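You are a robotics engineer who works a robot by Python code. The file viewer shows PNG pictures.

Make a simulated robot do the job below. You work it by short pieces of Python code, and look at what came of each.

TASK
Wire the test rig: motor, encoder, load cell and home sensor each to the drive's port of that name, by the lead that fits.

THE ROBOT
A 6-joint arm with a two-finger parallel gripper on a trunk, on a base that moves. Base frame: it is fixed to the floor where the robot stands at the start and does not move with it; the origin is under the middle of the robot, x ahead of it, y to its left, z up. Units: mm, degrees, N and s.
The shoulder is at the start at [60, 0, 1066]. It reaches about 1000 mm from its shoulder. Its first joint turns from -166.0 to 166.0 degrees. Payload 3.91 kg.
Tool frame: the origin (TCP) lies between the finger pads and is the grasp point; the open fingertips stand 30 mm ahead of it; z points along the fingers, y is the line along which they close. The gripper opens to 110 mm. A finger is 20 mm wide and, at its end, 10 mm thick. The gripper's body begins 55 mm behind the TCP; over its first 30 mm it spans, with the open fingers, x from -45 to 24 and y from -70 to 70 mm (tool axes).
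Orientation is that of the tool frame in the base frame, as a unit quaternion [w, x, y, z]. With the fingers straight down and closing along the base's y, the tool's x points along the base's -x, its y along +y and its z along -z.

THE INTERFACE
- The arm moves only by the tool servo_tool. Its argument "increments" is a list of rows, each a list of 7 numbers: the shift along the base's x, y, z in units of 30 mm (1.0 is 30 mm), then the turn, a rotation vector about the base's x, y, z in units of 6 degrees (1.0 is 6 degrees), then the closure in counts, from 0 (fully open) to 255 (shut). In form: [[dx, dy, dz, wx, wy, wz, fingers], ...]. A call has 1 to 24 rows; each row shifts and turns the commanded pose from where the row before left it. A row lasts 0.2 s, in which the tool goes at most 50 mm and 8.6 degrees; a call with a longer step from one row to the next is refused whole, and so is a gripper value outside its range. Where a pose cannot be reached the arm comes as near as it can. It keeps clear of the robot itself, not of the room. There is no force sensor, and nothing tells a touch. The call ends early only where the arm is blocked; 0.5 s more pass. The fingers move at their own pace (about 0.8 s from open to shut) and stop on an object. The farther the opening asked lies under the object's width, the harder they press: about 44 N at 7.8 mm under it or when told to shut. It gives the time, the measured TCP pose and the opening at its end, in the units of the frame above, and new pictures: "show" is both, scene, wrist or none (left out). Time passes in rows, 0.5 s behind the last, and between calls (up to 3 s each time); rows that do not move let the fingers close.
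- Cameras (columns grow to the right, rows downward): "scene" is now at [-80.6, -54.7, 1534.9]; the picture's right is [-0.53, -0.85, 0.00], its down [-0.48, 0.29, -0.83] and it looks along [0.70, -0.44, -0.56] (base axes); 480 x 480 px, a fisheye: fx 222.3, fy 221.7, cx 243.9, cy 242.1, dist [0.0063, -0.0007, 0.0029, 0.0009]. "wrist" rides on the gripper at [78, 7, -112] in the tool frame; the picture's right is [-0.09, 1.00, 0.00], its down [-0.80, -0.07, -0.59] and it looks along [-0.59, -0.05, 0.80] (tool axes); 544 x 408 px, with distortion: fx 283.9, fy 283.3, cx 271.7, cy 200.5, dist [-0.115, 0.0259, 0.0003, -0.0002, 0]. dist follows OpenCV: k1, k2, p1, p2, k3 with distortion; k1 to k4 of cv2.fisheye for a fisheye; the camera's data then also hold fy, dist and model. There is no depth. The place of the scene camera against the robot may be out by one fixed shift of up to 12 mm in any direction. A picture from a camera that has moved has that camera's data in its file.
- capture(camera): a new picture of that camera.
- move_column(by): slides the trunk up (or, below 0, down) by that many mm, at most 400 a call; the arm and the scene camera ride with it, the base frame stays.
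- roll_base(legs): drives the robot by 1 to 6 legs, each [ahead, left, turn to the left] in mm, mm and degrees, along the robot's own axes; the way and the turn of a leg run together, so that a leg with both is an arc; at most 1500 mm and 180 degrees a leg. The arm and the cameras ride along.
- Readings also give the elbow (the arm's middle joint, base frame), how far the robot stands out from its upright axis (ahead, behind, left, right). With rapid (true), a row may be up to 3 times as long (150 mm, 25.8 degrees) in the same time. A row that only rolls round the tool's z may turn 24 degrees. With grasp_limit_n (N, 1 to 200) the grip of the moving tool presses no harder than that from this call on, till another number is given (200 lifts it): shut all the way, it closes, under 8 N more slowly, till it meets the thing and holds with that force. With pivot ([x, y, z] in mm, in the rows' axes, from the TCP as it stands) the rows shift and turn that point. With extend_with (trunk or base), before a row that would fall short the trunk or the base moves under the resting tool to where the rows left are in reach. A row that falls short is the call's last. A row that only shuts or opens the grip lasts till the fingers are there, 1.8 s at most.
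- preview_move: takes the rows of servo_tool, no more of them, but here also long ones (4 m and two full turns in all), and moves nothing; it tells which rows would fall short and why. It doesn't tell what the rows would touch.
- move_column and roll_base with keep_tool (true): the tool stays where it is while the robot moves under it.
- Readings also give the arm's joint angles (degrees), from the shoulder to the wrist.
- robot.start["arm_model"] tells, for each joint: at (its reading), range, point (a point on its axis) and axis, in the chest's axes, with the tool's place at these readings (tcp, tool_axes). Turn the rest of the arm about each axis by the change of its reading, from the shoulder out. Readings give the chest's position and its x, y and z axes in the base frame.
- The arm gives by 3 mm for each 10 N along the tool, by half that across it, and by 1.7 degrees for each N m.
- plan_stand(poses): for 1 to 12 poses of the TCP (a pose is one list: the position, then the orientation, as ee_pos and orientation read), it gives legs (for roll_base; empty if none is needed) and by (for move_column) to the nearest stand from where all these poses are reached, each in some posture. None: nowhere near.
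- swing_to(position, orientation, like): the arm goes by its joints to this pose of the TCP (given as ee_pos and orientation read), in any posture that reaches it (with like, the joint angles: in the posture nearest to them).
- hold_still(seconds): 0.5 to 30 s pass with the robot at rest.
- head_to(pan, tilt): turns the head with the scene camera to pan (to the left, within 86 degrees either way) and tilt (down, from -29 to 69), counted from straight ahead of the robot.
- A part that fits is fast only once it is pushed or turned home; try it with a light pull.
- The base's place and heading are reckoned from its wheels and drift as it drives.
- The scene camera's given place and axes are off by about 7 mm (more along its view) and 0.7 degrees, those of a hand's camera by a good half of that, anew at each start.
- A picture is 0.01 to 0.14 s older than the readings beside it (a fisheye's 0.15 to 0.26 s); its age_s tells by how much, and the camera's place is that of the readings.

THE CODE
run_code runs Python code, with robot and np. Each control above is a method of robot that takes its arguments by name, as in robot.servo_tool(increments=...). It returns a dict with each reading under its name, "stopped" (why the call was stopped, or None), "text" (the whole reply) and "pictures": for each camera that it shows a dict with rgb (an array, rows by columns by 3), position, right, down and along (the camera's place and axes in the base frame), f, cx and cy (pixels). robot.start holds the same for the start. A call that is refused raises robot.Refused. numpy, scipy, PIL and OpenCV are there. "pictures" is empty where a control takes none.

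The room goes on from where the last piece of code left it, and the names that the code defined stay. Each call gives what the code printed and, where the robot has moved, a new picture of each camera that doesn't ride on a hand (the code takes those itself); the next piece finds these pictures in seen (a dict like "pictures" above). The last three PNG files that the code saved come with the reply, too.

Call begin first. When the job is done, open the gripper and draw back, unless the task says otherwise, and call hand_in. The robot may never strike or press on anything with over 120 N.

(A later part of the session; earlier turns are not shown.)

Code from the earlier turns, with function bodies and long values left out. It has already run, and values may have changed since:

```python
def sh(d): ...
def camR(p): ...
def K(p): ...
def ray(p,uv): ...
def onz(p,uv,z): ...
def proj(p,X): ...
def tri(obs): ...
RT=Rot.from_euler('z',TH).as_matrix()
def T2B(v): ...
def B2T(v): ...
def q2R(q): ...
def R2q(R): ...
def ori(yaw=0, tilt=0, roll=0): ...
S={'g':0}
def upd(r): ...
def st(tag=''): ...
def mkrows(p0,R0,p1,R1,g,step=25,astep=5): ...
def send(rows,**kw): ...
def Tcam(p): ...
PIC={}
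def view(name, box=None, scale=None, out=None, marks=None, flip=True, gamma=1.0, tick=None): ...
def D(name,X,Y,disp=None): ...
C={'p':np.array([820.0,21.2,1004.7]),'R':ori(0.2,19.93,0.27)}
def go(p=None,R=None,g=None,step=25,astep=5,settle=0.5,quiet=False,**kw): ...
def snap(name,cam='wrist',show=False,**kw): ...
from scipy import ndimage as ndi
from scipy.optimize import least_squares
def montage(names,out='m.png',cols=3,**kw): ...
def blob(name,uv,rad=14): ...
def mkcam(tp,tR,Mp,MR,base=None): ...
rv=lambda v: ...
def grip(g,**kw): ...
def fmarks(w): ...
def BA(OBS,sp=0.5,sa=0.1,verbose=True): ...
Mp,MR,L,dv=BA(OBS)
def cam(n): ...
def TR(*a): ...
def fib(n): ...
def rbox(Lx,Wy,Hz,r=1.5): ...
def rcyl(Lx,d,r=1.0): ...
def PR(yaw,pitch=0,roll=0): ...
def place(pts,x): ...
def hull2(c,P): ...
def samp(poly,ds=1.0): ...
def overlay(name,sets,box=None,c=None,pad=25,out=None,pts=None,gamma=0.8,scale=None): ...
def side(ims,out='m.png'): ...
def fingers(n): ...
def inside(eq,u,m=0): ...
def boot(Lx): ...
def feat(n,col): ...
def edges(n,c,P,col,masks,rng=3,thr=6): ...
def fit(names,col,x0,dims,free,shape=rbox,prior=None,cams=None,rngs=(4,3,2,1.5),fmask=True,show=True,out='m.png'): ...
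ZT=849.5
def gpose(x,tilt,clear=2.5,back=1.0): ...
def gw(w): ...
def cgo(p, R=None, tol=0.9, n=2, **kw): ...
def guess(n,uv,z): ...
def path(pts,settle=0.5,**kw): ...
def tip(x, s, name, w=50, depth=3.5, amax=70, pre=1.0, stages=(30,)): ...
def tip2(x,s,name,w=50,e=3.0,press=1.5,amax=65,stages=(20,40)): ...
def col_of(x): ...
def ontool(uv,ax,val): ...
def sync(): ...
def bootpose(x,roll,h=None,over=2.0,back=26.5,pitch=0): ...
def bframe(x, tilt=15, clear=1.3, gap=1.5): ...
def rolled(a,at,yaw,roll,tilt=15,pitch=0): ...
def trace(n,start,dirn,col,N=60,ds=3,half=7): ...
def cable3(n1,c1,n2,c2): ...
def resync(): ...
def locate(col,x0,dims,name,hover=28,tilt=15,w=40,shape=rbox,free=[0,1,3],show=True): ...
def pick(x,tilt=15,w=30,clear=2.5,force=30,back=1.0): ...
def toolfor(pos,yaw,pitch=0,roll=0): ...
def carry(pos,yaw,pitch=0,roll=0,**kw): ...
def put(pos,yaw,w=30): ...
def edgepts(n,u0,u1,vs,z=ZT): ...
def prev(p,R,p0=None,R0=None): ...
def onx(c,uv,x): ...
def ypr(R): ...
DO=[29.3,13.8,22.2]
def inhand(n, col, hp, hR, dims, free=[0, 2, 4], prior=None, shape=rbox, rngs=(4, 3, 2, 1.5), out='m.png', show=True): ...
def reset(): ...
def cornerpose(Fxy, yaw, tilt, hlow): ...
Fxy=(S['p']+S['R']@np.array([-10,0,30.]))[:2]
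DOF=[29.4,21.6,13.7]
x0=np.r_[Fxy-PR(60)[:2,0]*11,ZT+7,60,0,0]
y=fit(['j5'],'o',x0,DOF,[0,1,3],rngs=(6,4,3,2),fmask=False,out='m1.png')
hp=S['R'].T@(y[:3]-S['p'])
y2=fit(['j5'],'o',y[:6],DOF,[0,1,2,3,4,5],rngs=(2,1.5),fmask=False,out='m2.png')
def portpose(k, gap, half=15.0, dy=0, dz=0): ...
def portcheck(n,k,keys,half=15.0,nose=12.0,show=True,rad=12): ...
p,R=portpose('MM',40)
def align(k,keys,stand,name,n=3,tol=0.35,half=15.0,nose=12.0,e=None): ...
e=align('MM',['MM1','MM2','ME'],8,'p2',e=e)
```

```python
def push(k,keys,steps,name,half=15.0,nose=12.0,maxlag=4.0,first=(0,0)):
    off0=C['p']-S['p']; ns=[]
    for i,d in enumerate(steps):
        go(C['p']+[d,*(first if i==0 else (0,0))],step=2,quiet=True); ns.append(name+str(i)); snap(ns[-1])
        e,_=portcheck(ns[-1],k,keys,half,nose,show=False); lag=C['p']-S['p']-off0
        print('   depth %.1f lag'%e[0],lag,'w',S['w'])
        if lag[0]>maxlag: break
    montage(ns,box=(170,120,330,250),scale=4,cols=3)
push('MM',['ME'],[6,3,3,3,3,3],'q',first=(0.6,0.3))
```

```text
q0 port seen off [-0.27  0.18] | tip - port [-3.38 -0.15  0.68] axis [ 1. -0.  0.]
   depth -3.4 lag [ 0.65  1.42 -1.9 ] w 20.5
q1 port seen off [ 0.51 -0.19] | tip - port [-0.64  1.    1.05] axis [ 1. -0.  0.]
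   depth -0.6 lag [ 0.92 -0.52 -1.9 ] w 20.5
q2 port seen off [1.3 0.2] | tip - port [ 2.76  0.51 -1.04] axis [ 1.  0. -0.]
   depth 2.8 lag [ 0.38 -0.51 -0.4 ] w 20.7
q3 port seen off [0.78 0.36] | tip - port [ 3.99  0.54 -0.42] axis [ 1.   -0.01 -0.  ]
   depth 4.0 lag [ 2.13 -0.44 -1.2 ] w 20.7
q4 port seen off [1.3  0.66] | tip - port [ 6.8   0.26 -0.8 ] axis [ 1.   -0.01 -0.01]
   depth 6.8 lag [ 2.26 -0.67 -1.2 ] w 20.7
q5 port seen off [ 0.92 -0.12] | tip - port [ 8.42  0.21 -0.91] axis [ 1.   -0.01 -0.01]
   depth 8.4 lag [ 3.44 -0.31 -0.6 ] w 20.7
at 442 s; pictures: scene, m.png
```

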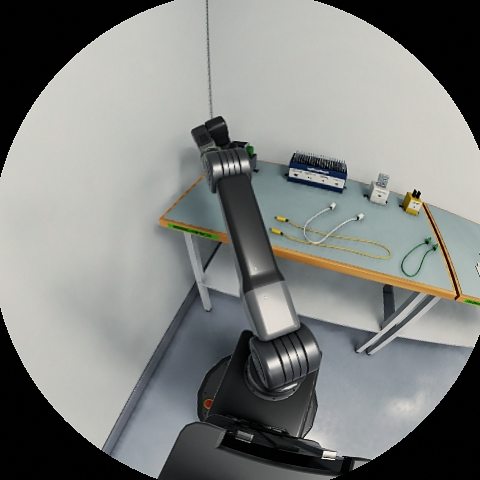

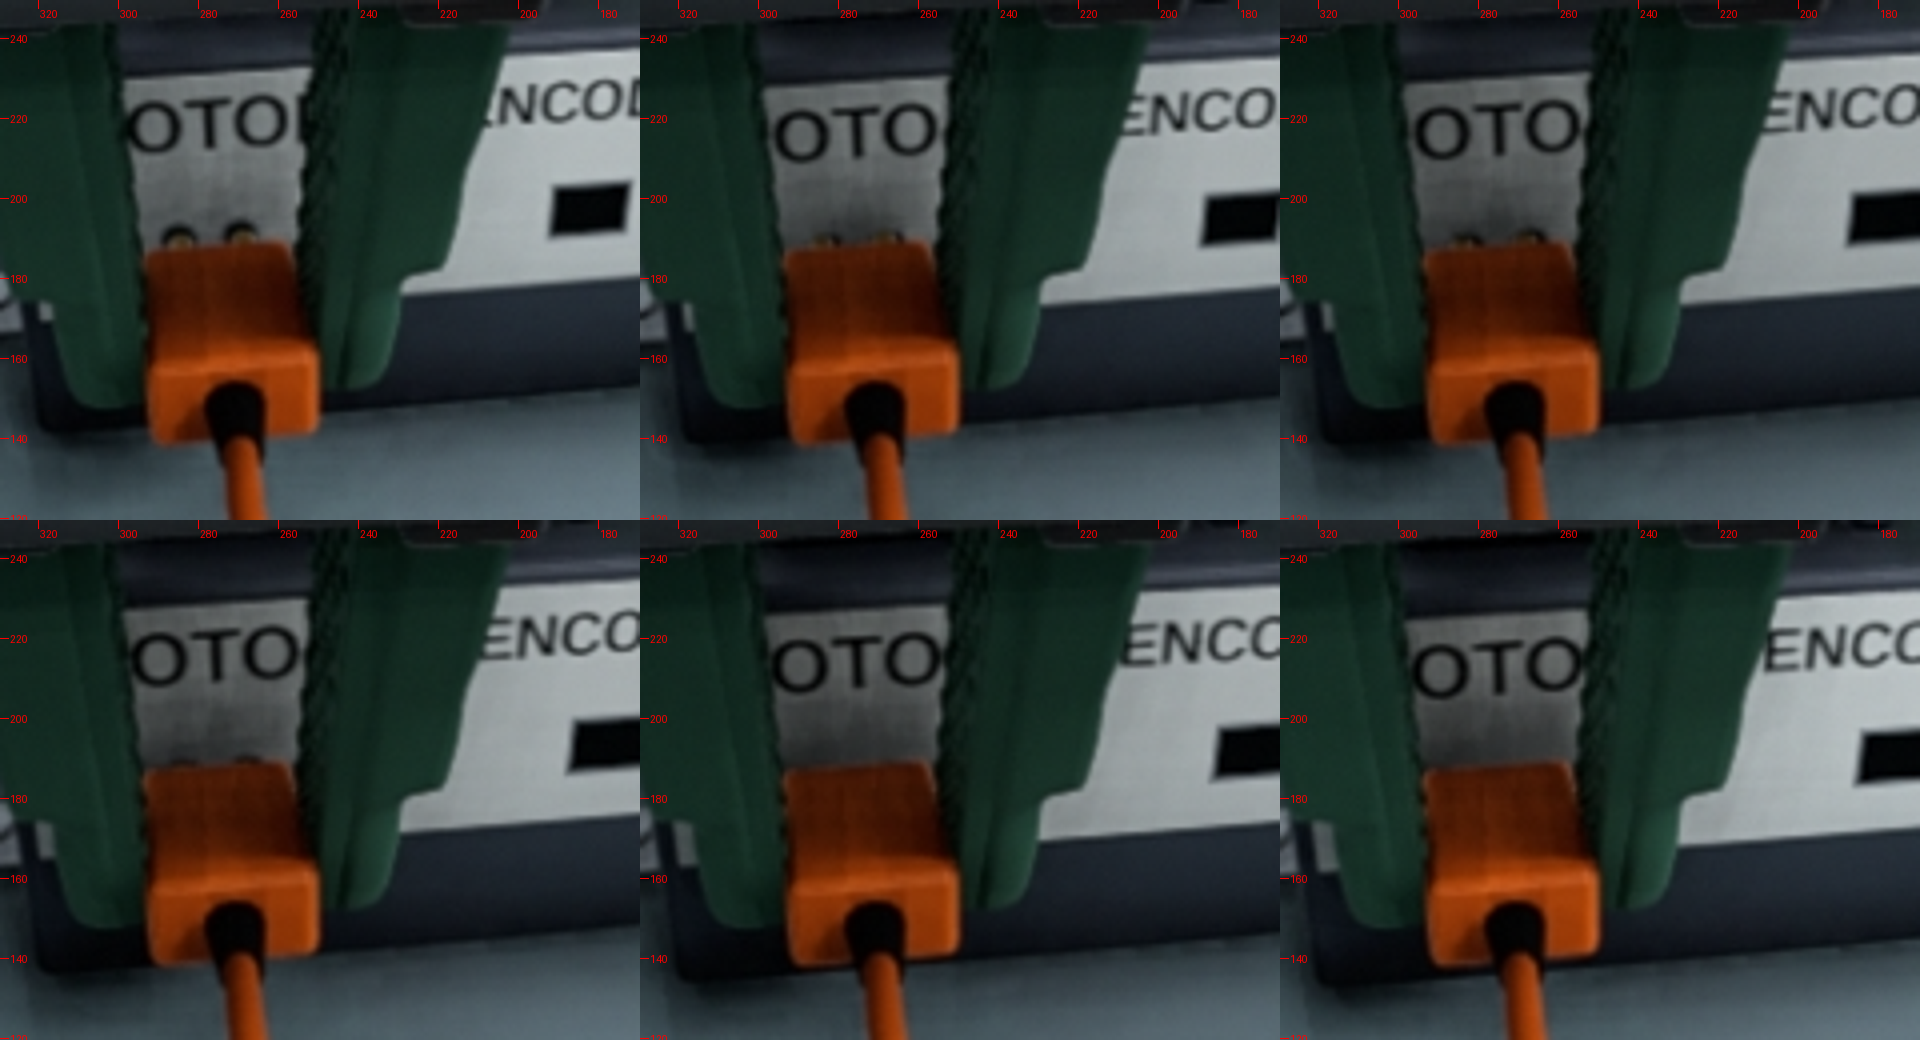

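```python
push('MM',['ME'],[2,2,2,2],'q',maxlag=4.5)
```

```text
q0 port seen off [ 1.28 -0.74] | tip - port [11.57  0.21 -0.69] axis [ 1.   -0.   -0.01]
   depth 11.6 lag [-1.   -0.19  0.6 ] w 20.7
q1 port seen off [ 0.59 -1.2 ] | tip - port [11.99  0.52 -0.44] axis [ 1.   -0.   -0.01]
   depth 12.0 lag [0.42 0.1  0.6 ] w 20.7
q2 port seen off [ 0.49 -1.36] | tip - port [11.98  0.57 -0.32] axis [ 1.   -0.01 -0.02]
   depth 12.0 lag [2.33 0.06 0.5 ] w 20.7
t: 445.0
ee_pos: [1042.6, -30.2, 915.1]
orientation: [0.211, 0.213, 0.953, -0.052]
grip_width: 20.7
joint angles: [-38.6, 67.7, 0.0, 13.5, -16.1, 79.4, 39.1]
elbow: [600.5, -16.8, 1079.3]
joints allow a turn about the tool's z of: [130.0, -210.0]
trunk travel left (down, up): [-281.0, 259.0]
robot x, y, heading: [172.6, -81.5, -24.8]
stands out: [786.0, 280.0, 516.0, 280.0]
chest position: [178.4, -81.1, 868.5]
chest axes: [[0.9068, -0.4216, 0.0003], [0.4216, 0.9068, -0.0012], [0.0002, 0.0012, 1.0]]
head pan, tilt: [20.1, 45.0]
Traceback (most recent call last):
  File "code60", line 1, in <module>
    push('MM',['ME'],[2,2,2,2],'q',maxlag=4.5)
    ~~~~^^^^^^^^^^^^^^^^^^^^^^^^^^^^^^^^^^^^^^
  File "code59", line 5, in push
    go(C['p']+[d,*(first if i==0 else (0,0))],step=2,quiet=True); ns.append(name+str(i)); snap(ns[-1])
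    ~~^^^^^^^^^^^^^^^^^^^^^^^^^^^^^^^^^^^^^^^^^^^^^^^^^^^^^^^^^^
  File "code13", line 22, in go
    print(r['text']); raise RuntimeError('move fell short')
                      ^^^^^^^^^^^^^^^^^^^^^^^^^^^^^^^^^^^^^
RuntimeError: move fell short
at 445 s; pictures: scene
```

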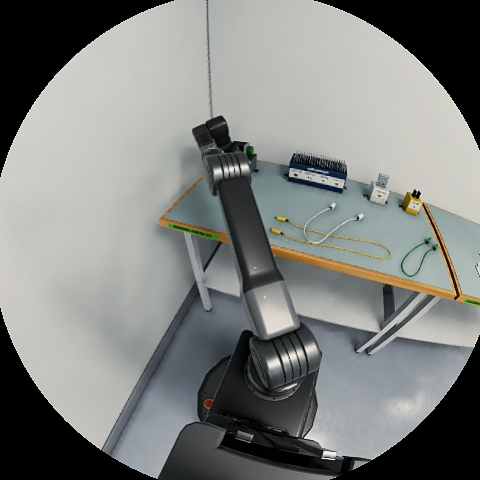

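```python
print(C['p']-S['p'])
def neutral():
    go(C['p']-(C['p']-S['p']-S['off'])*[0.9,0.6,0.6],step=2,quiet=True); print('lag',C['p']-S['p'],'at',S['p'])
def pulltest(name,w):
    snap(name+'0'); grip(255,grasp_limit_n=2); go(C['p']+[-4,0,0],step=1.5,quiet=True); print('pull lag',C['p']-S['p'],'at',S['p']); snap(name+'1')
    grip(gw(w),grasp_limit_n=30); go(C['p']-C['R'][:,2]*25,step=8,quiet=True); snap(name+'2')
    montage([name+str(i) for i in range(3)],box=(190,90,340,250),scale=4)
S['off']=np.array([-0.5,0,0.]); neutral(); pulltest('r',32)
```

```text
[8.91 1.87 1.84]
lag [1.49 1.35 0.44] at [956.63 412.65 915.4 ]
grip 255 w 21.7
pull lag [-0.55  1.16  0.74] at [954.67 412.84 915.1 ]
grip 181 w 31.9
at 453 s; pictures: scene, m.png
```

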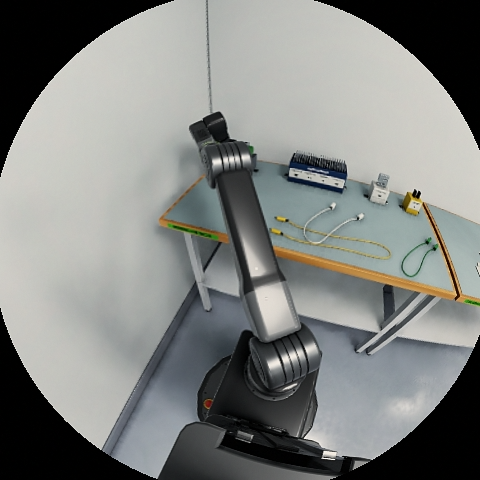

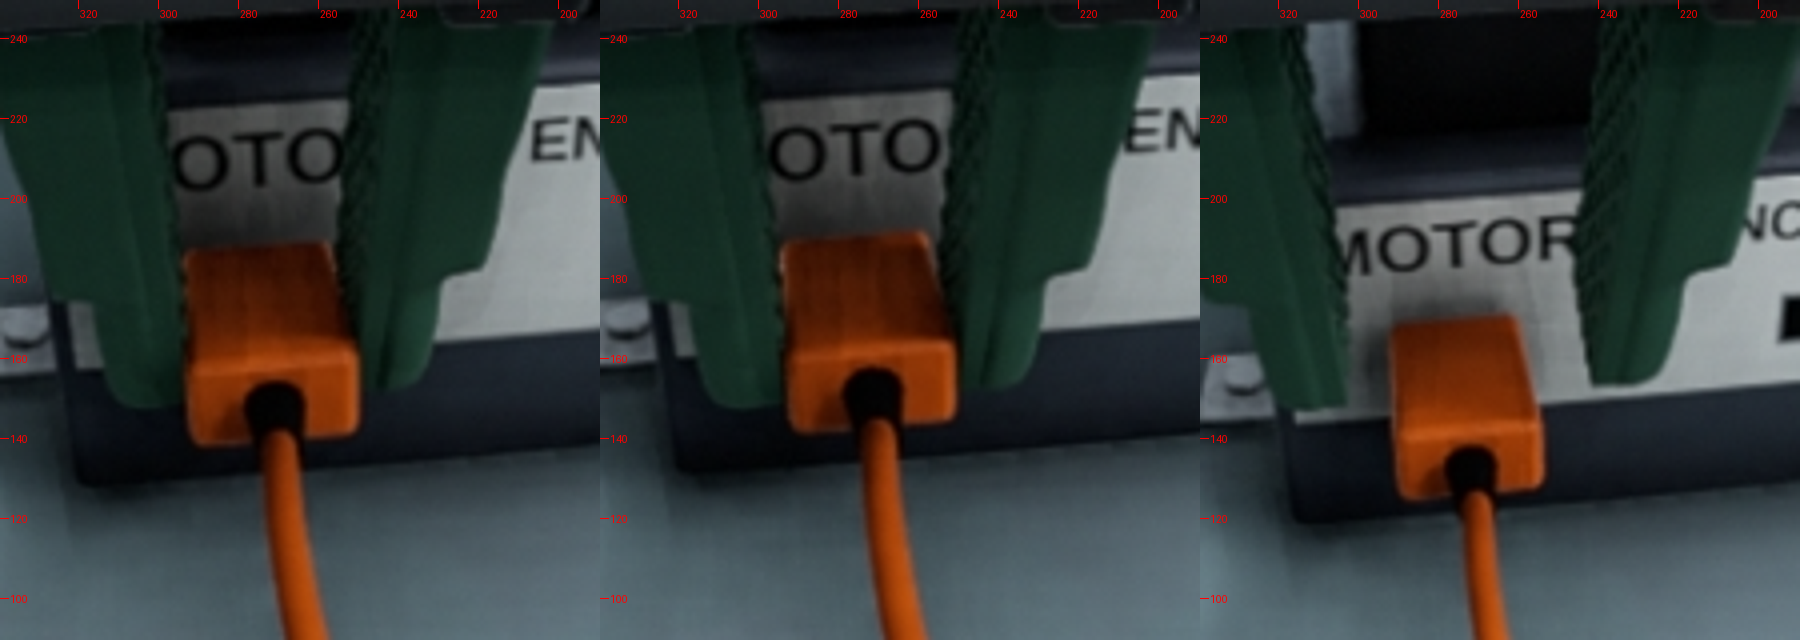

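```python
go([900,400,960],ori(0,28),g=gw(80),quiet=True)
go([925,385,935],ori(50,20),quiet=True); snap('u1'); u=proj(cam('u1'),L['MM']-[15,0,0]); view('u1',(u[0]-60,u[1]-50,u[0]+60,u[1]+50),scale=7)
y=fit(['u1'],'o',np.r_[L['MM']-[15,0,0],0,0,0],DOF,[0,1,3],show=False,rngs=(4,3,2))
go([800,330,1000],ori(10,15),g=0,quiet=True); go([700,280,1120],ori(0,0),quiet=True); snap('v2',show=True)
```

```text
fit [967.26 411.89 889.79   1.73   0.     0.    29.4   21.6   13.7 ] n [123] med 0.11020755172836516
at 463 s; pictures: scene, u1.png, v2.png
```

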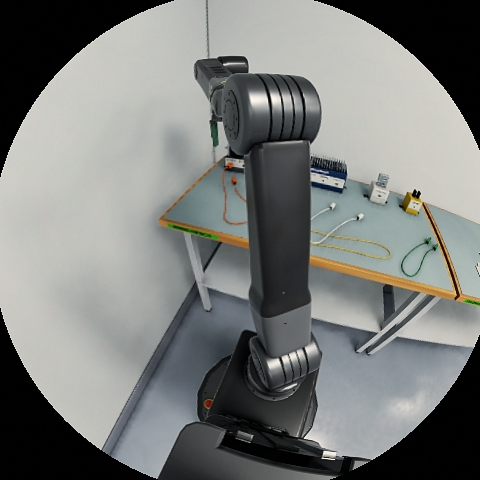

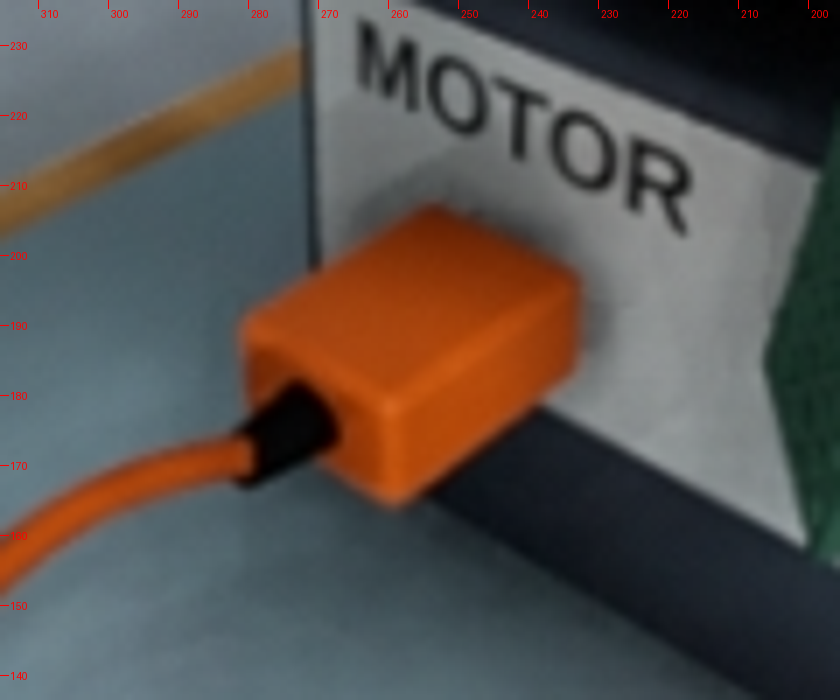

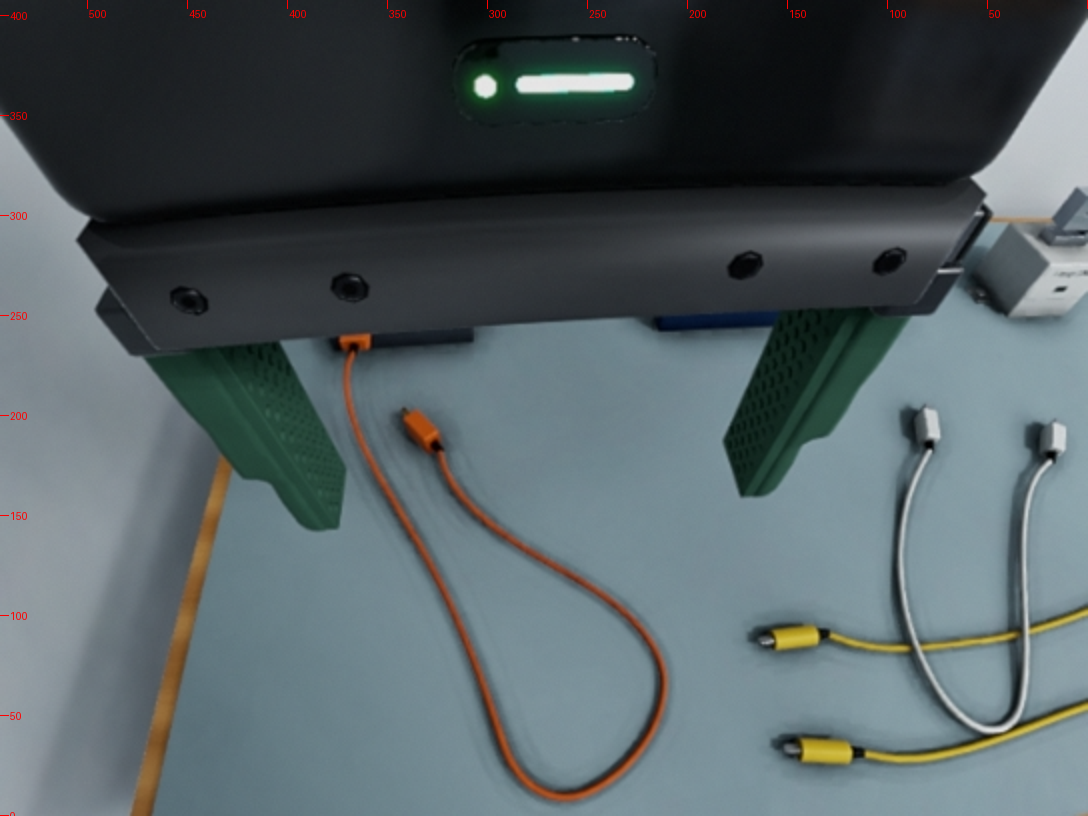

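```python
c=cam('v2'); tr=trace('v2',D('v2',441,455),(-0.1,-1),'o',N=200,ds=3,half=5); P=onz(c,tr,ZT+4)
s=np.r_[0,np.cumsum(np.linalg.norm(np.diff(P,axis=0),axis=1))]; print(np.c_[P[:,:2],s][::10])
x=onz(c,D('v2',422,429),ZT+15)
O2=locate('o',[x[0],x[1],ZT+11.2,38,0,0],DO,'h1',w=32)
```

```text
[[ 863.03  342.01    0.  ]
 [ 816.09  318.85   52.83]
 [ 783.83  286.11   98.86]
 [ 758.32  252.17  141.33]
 [ 732.2   221.62  181.59]
 [ 699.98  202.01  219.65]
 [ 664.91  207.12  256.17]
 [ 638.9   230.5   291.42]
 [ 624.97  261.6   325.8 ]
 [ 636.9   292.21  360.02]
 [ 667.25  306.01  393.66]
 [ 701.48  317.03  429.62]
 [ 738.22  331.35  469.06]
 [ 777.59  350.11  512.68]
 [ 820.1   373.69  561.3 ]
 [ 868.17  400.14  616.18]
 [ 927.11  422.72  679.42]
 [1002.27  436.78  758.24]
 [1097.34  476.55  867.16]]
fit [879.41 355.75 860.7   37.55   0.     0.    29.3   13.8   22.2 ] n [140] med 0.11239207702575982
at 468 s; pictures: scene, m.png
```

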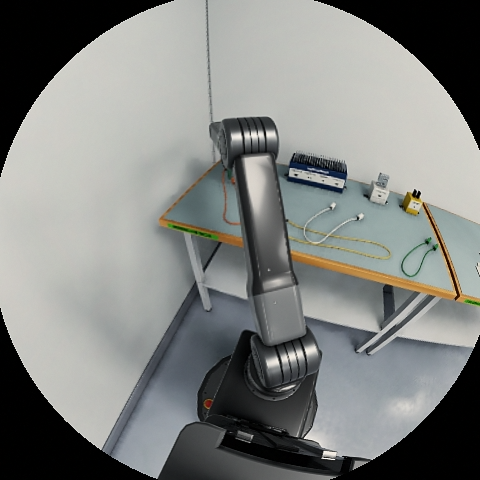

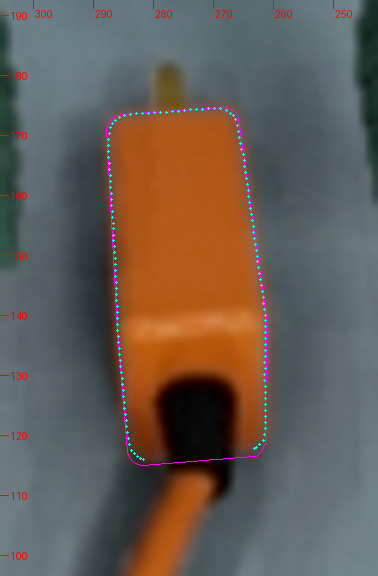

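```python
def pick(x,tilt=15,w=30,clear=2.5,force=30,back=1.0):
    p,R=gpose(x,tilt,clear,back); go(C['p']+(p+[0,0,22]-S['p']),R,g=gw(w),quiet=True); S['off']=C['p']-S['p']
    cgo(p,R,step=10,quiet=True); grip(255,grasp_limit_n=force)
    hp=S['R'].T@(np.array(x[:3])-S['p']); hp[1]=0; S['hand']=(hp,ori(0,tilt).T)
pick(O2,w=30)
go(C['p']+[-5,-10,30],quiet=True)
carry([860,280,950],10,quiet=True); carry([820,150,1030],-30,quiet=True); snap('h2'); carry([700,50,1040],-70,quiet=True); snap('h3')
carry([590,20,1020],-100,quiet=True); carry([570,-70,900],-104); snap('h4')
montage(['h2','h3','h4']); r=robot.head_to(pan=10,tilt=45)
```

```text
at [874.65 351.37 882.8 ] miss [ 0.9  -0.04 -0.77]
grip 255 w 12.8
cmd [574.03 -60.88 923.81] [-0.06 -0.25 -0.97  0.97 -0.24  0.  ] err [-1.45 -2.14 -2.11] [-0.05  0.51 -0.05] w 12.8 j [ -8.7   8.1 106.5 -14.4  72.2 118.1]
at 489 s; pictures: scene, m.png
```

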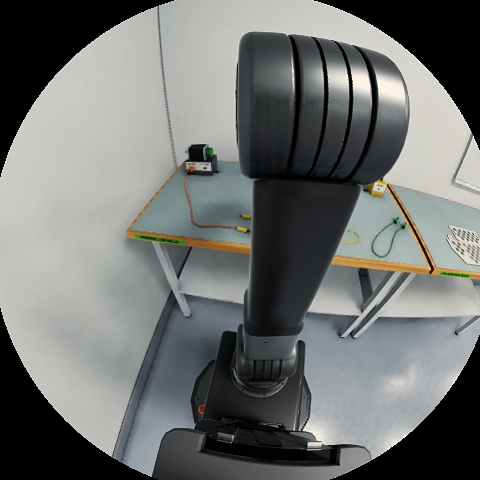

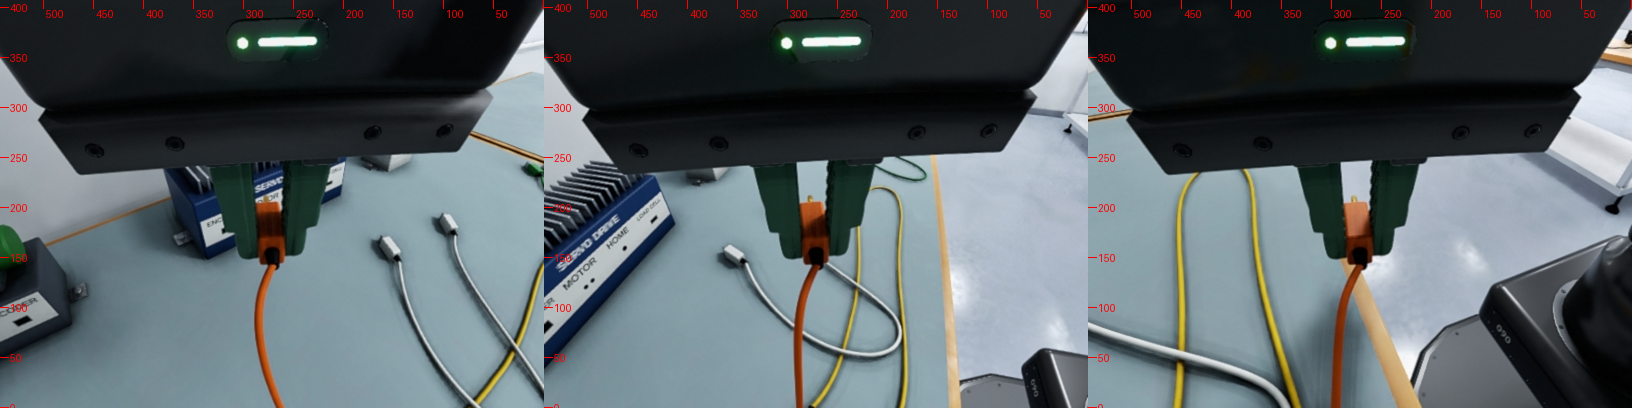

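```python
def edgeline(n,ys,x0=566):
    # mat border and rim silhouette, sampled across the rim on the bench plane
    c=cam(n); a=PIC[n]['rgb'].astype(float); F=ndi.gaussian_filter(a[...,0]-a[...,2],0.6); out=[]
    for y in ys:
        r=[y]
        for z,s,lo,hi in ((ZT-2,1,x0-9,x0+6),(ZT,-1,x0+6,x0+20)):
            xs=np.arange(lo,hi,0.25); u=proj(c,np.c_[xs,np.full(len(xs),y),np.full(len(xs),z)])
            g=s*np.gradient(ndi.map_coordinates(F,[u[:,1],u[:,0]],order=1,mode='nearest')); j=g.argmax()
            w=np.clip(g-0.5*g[j],0,None)*(abs(xs-xs[j])<2); r.append((w*xs).sum()/(w.sum()+1e-9))
        out.append(r)
    return np.array(out)
carry([569,-72,866],-105); snap('h4',show=True)
print(edgeline('h4',[-30,-20,-10,0,10,20]), cam('h4')['position'],S['p']+S['R']@S['hand'][0])
```

```text
cmd [573.14 -62.91 889.81] [-0.07 -0.25 -0.97  0.97 -0.26  0.  ] err [-1.84 -4.24 -2.21] [ 0.13 -0.08 -0.02] w 12.8 j [ -8.3  11.  110.1 -15.   65.7 120.3]
[[-30.   563.5  575.16]
 [-20.   563.63 575.19]
 [-10.   563.58 575.25]
 [  0.   563.67 575.26]
 [ 10.   563.74 575.3 ]
 [ 20.   567.43 580.53]] [604.44  33.06 973.54] [569.62 -73.5  864.99]
at 491 s; pictures: scene, h4.png
```

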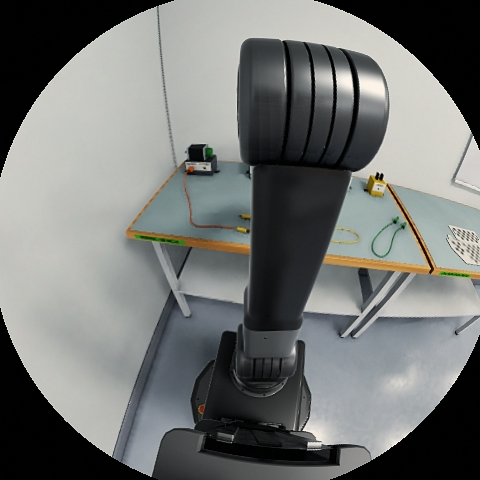

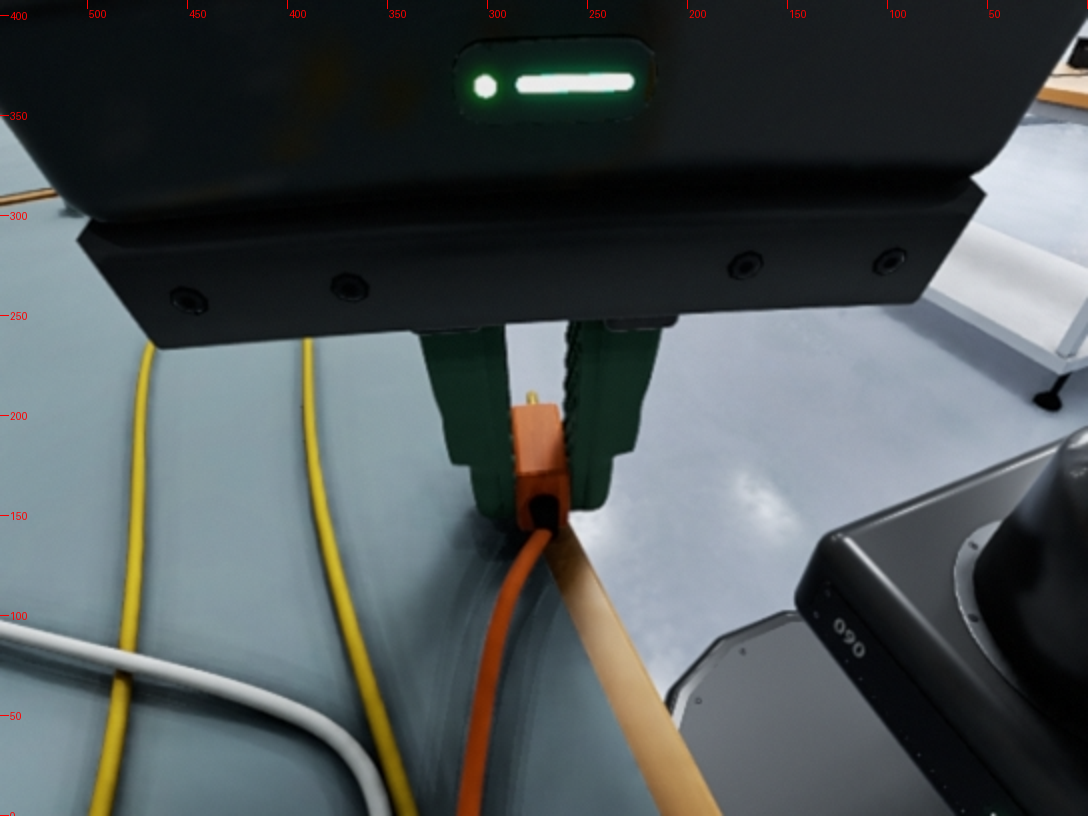

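```python
def setedge(x,y,yaw,H,Wd,col,dims):
    p,R=toolfor([x,y,ZT+H/2+2],yaw); cgo(p,R,step=3,tol=0.6,quiet=True)
    go(C['p']+[0,0,-2.3],step=1.5,quiet=True); snap('h3')
    grip(gw(Wd+5)); snap('h4'); grip(gw(Wd+9)); snap('h5')
    y_=fit(['h5'],col,np.r_[x,y,ZT+H/2-0.7,yaw,0,0],dims,[0,1,3,4,5],rngs=(5,4,3,2),show=False,prior=[5,5,1,10,3,8,1,1,1])
    montage(['h3','h4','h5'],box=(220,90,330,230),scale=4); return y_
O2=setedge(566,-72,-103,22,14,'o',DO)
```

```text
at [567.99 -67.37 885.9 ] miss [ 0.5  -1.83  0.81]
grip 211 w 18.8
grip 202 w 22.8
fit [566.57 -73.39 859.8  -93.48  -9.65  14.51  29.3   13.8   22.2 ] n [47] med 0.33891755600950546
at 498 s; pictures: scene, m.png
```

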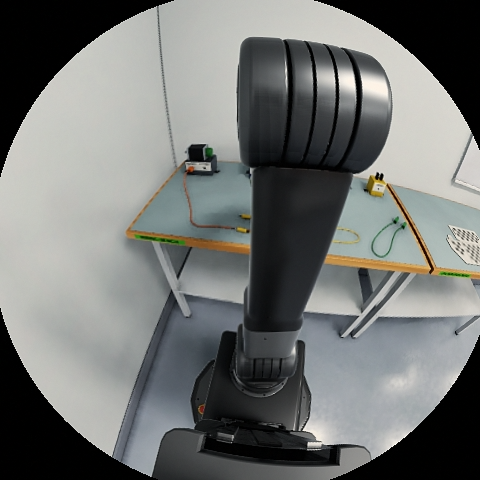

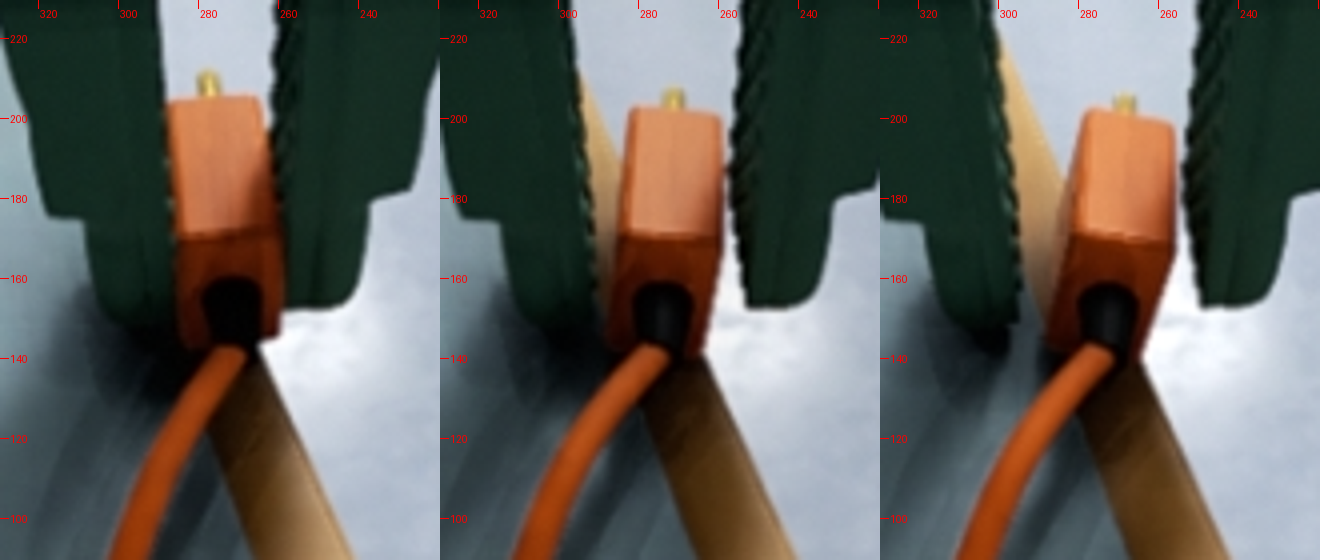

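```python
grip(255,grasp_limit_n=15); go(C['p']+[0,0,3],step=2,quiet=True); snap('h6')
hp,hR=inhand('h6','o',*S['hand'],DO,show=False,free=[0,2,4]); 
S['off']=C['p']-S['p']
O2=setedge(568.5,-72,-103,22,14,'o',DO)
```

```text
grip 255 w 13.3
fit [ 10.72   0.   -27.52   0.     3.23   0.    29.3   13.8   22.2 ] n [42] med 0.2754042610023788
in hand: centre [-3.23  0.   29.36] tilt 11.77138013313516 yaw,roll 0.0 0.0
  at [570.51 -64.98 884.5 ] miss [ 0.52  0.56 -0.59]
grip 211 w 19.5
grip 202 w 23.0
fit [ 566.93  -71.09  859.8  -112.28   -7.58    8.11   29.3    13.8    22.2 ] n [112] med 0.3062966160886198
at 507 s; pictures: scene, m.png
```

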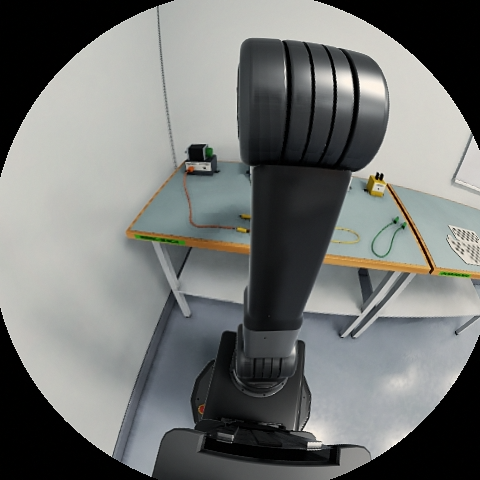

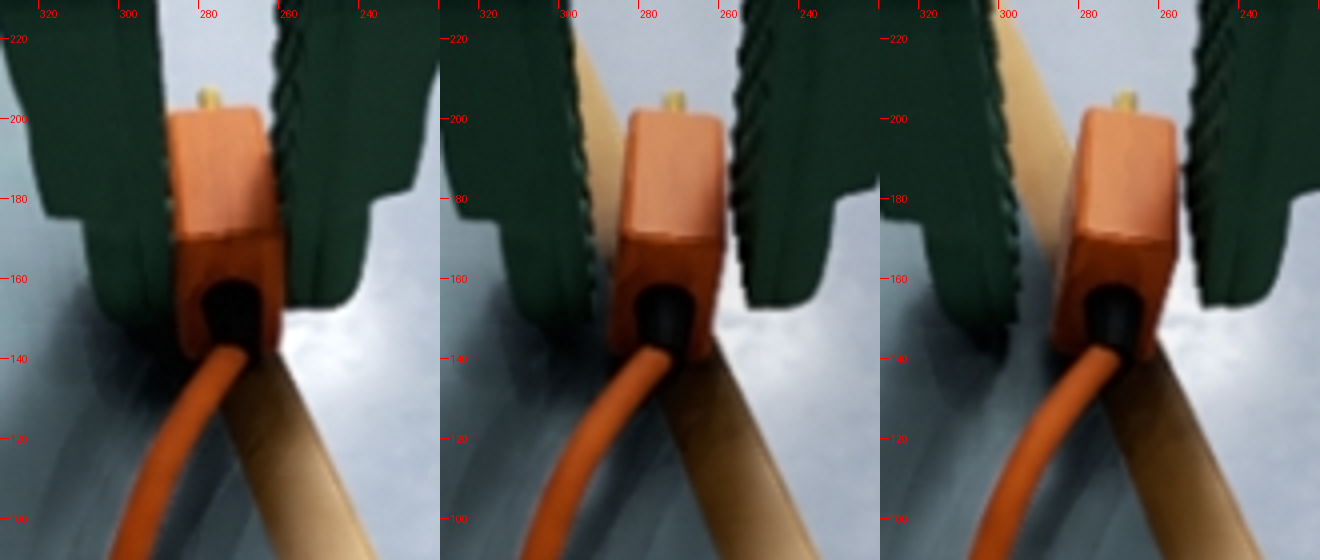

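```python
grip(255,grasp_limit_n=20); go(C['p']+[0,0,8],step=4,quiet=True); snap('h6')
S['off']=C['p']-S['p']
carry([515,-72,870],-97,quiet=True); snap('h7'); carry([568,-72,866],-102); snap('h8'); montage(['h6','h7','h8'])
```

```text
grip 255 w 13.3
cmd [572.08 -62.57 889.83] [-0.05 -0.25 -0.97  0.98 -0.21  0.  ] err [-2.67 -3.59 -0.73] [ 0.19 -0.09  0.19] w 13.3 j [ -8.6  10.1 111.  -15.4  64.9 117.7]
at 513 s; pictures: scene, m.png
```

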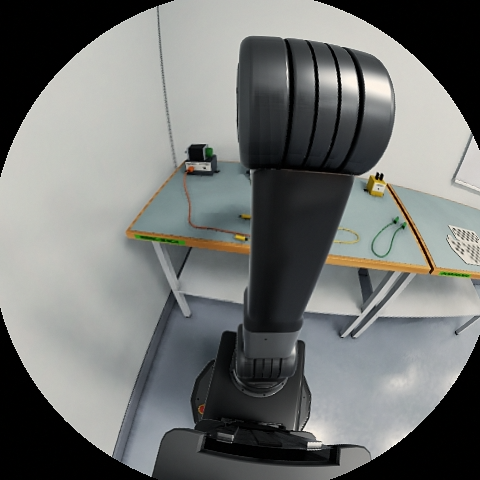

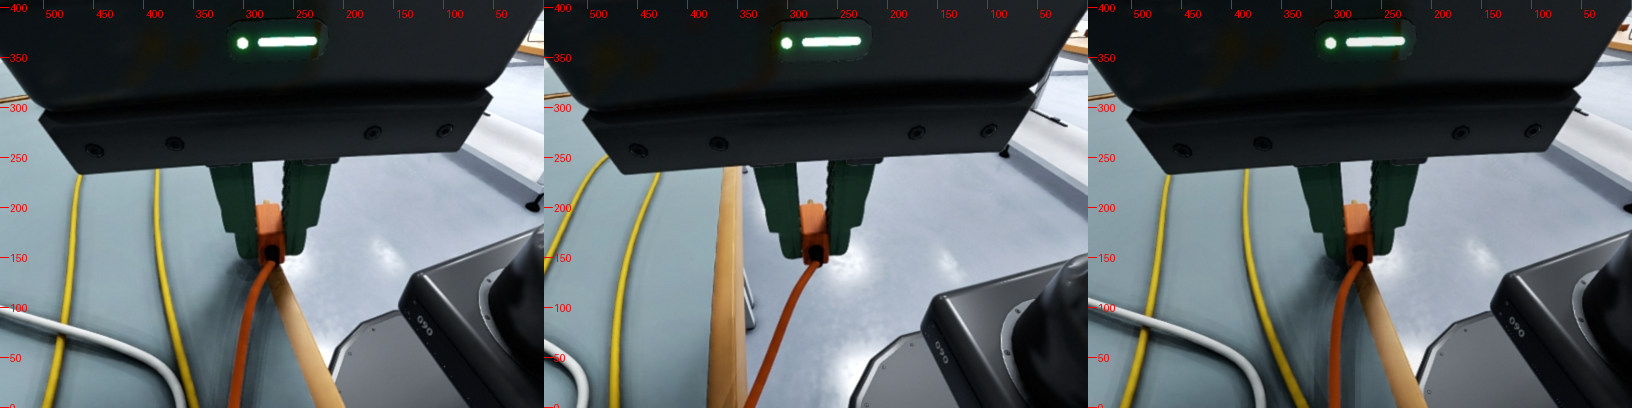

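```python
O2=setedge(567.5,-72,-103,22,14,'o',DO)
```

```text
at [568.45 -66.94 884.8 ] miss [-0.54 -1.4  -0.29]
grip 211 w 19.1
grip 202 w 23.2
fit [ 566.66  -75.64  859.8  -104.34  -10.81    0.87   29.3    13.8    22.2 ] n [143] med 0.27597256351208443
at 520 s; pictures: scene, m.png
```

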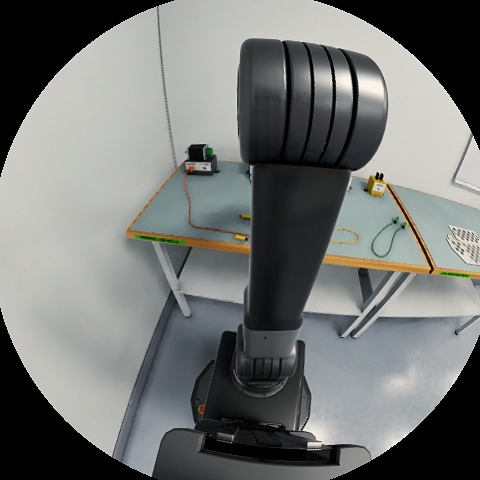

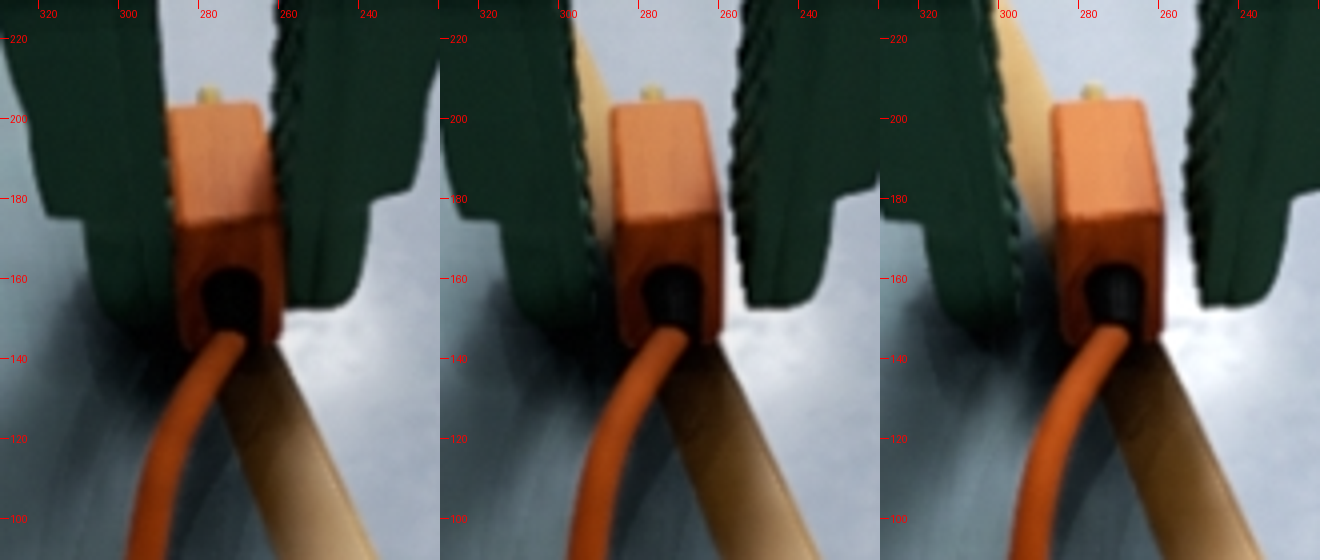

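```python
grip(gw(40)); go(C['p']+[0,0,35],step=8,quiet=True); snap('h7')
go([600,-60,1020],ori(-50,15),quiet=True); go([780,-100,1030],ori(0,25),g=0,quiet=True)
OFF=np.zeros(3)
def upd(r):
    S['r']=r; S['p']=B2T(r['ee_pos'])+OFF; S['R']=RT.T@q2R(r['orientation']); S['w']=r['grip_width']
    if r['stopped']: print('STOPPED',r['stopped'])
r=robot.roll_base(legs=[[0,240,0]]); upd(r); print(r['robot x, y, heading'],r['stands out']); reset(); print(S['p'])
def relocate(views,keys):
    global RT,OFF
    obs=[]
    for i,(p_,o_) in enumerate(views):
        go(p_,ori(*o_),quiet=True); n='rl%d'%i; snap(n); c=cam(n)
        for k in keys:
            u=proj(c,L[k])
            if 15<u[0]<530 and 15<u[1]<228 and not any(inside(m,u[None],12)[0] for m in fingers(n)):
                g=PIC[n]['rgb'].astype(float).mean(2); g=ndi.gaussian_filter(g,1.5); x0,y0=int(u[0])-6,int(u[1])-6
                j=np.unravel_index(g[y0:y0+13,x0:x0+13].argmin(),(13,13)); b,a=blob(n,(x0+j[1],y0+j[0])); b,a=blob(n,b); obs.append((n,k,b))
    ctr=np.array([982.,np.mean([L[k][1] for _,k,_ in obs]),0])
    def res(x):
        Rz=rv([0,0,x[2]]); return np.r_[np.concatenate([(proj(cam(n),Rz@(L[k]-ctr)+ctr+[x[0],x[1],0])-b) for n,k,b in obs])/0.7,x[2]/0.15]
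    s=least_squares(res,np.zeros(3),loss='soft_l1'); print('rig seen shifted by',s.x,'res',s.fun*0.7,[(n,k) for n,k,_ in obs])
    return s.x,ctr
def apply_shift(x,ctr):
    global RT,OFF
    Rz=rv([0,0,x[2]]); f=lambda p: Rz.T@(p-ctr-[x[0],x[1],0])+ctr
    OFF=f(OFF); RT=RT@Rz; C['p']=f(C['p']); C['R']=Rz.T@C['R']; upd(S['r'])
sh=relocate([([890,90,940],(0,30,0)),([880,-20,985],(20,25,0)),([880,80,985],(-25,25,0))],['DE','DH','DL'])
```

```text
grip 163 w 40.1
[274.7, 138.1, -25.1] [605.0, 280.0, 280.0, 280.0]
[ 776.23  130.36 1030.  ]
rig seen shifted by [-0.25 -1.87 -0.04] res [-0.55 -0.44  0.06  0.05  0.69  0.15 -0.47  0.    0.26 -0.01  0.23  0.02 -0.19] [('rl0', 'DE'), ('rl0', 'DL'), ('rl1', 'DH'), ('rl2', 'DE'), ('rl2', 'DH'), ('rl2', 'DL')]
at 540 s; pictures: scene
```

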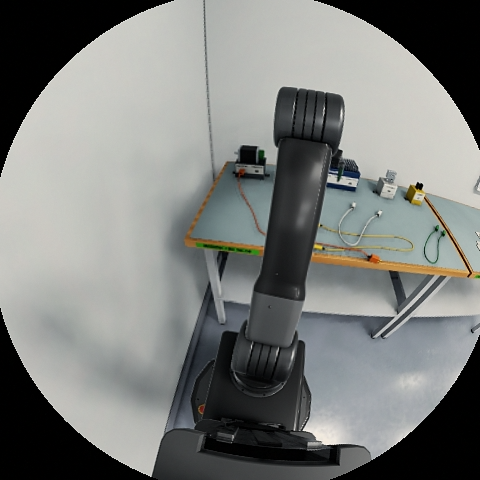

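```python
apply_shift(*sh)
def tolevel(x,s,col,dims,w):
    # s=+1: plug points right (tool rolls +90); s=-1: plug points left
    yaw=-90*s; y=x[1]
    go([600,y,990],ori(yaw*0.8,10),g=gw(w),quiet=True)
    go([572,y+s*5,920],ori(yaw,5),quiet=True); snap('h7')
    ed=edgeline('h7',y+s*np.array([25,35,45,55,65]),x0=564); print(ed.T)
    go([540,y,940],ori(yaw,0,s*20),quiet=True)
    go([520,y,905],ori(yaw,0,s*50),quiet=True); snap('h8')
    go([500,y,875],ori(yaw,0,s*90),quiet=True)
    cgo([518,y,x[2]],step=8); snap('h9')
    y_=fit(['h7','h8','h9'],col,x[:6],dims,[0,1,2,3,4,5],rngs=(6,4,3,2),out='m1.png'); view('h9'); return y_,ed
O2[4]=-3
O2,ed=tolevel(O2,1,'o',DO,38)
```

```text
[[-50.64 -40.64 -30.64 -20.64 -10.64]
 [563.   563.12 563.2  563.26 563.29]
 [581.23 574.85 574.89 574.92 575.  ]]
cmd [518.   -75.64 859.8 ] [ 1.  0. -0.  0.  0.  1.] err [-0.5   2.56 -1.  ] [ 0.09  0.14 -0.14] w 37.5 j [ 81.1  40.2 110.6  97.7  85.6 -61. ]
  at [517.9  -76.53 860.4 ] miss [-0.1  -0.89  0.6 ]
fit [ 566.76  -74.1   861.68 -103.16   -7.72    0.07   29.3    13.8    22.2 ] n [102, 103, 125] med 0.40647345974616655
at 557 s; pictures: scene, m1.png, h9.png
```

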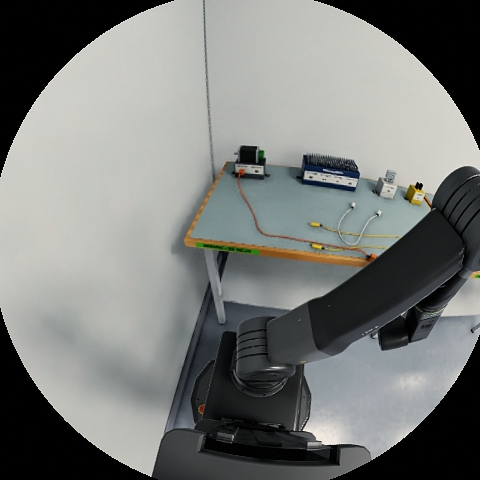

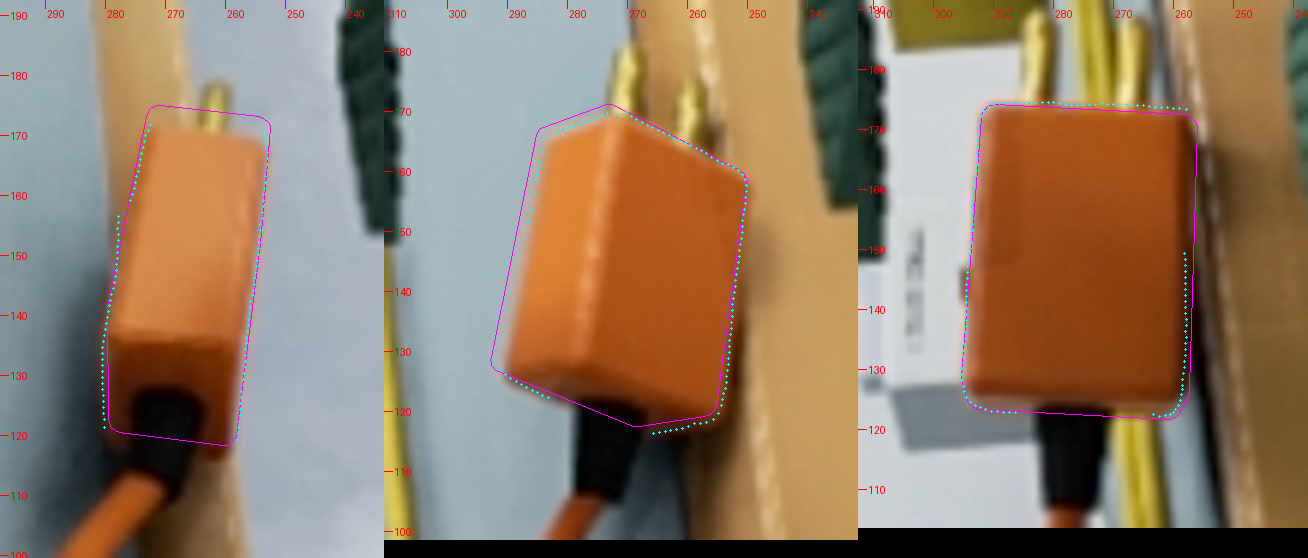

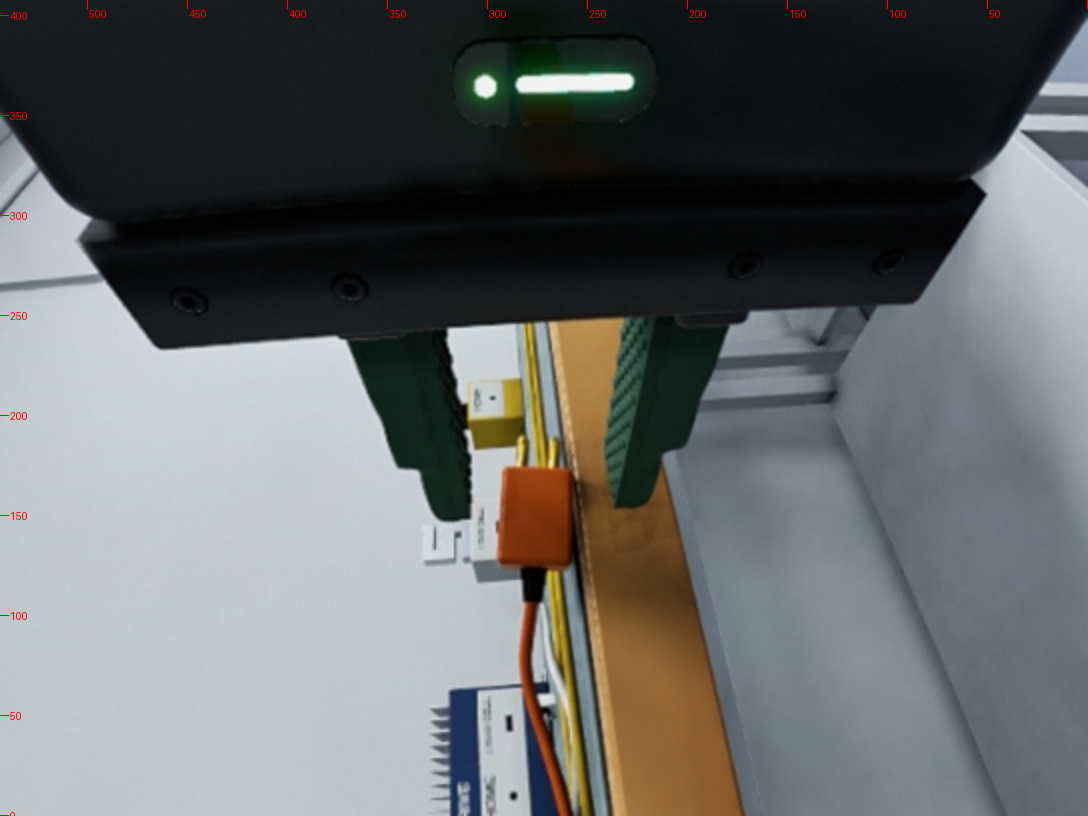

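```python
def edgegrip(y,z,xe,force=20):
    cgo([xe-36,y,z],step=4,tol=0.7,quiet=True); off=C['p']-S['p']
    for i in range(4):
        go(C['p']+[1.5,0,0],step=1.5,quiet=True); print('x',S['p'][0],'lag',(C['p']-S['p']-off)[0])
    snap('h10'); grip(255,grasp_limit_n=force); snap('h11')
    montage(['h10','h11'],box=(220,90,340,230),scale=5)
edgegrip(-77,861.3,563)
```

```text
at [528.84 -77.49 861.3 ] miss [ 1.84 -0.49  0.  ]
x 528.8488770020166 lag 1.4881035708922354
x 528.2503613161712 lag 3.586619256737663
x 531.5252608137192 lag 1.8117197591896002
x 532.1594657868878 lag 2.6775147860209927
grip 255 w 20.7
at 566 s; pictures: scene, m.png
```

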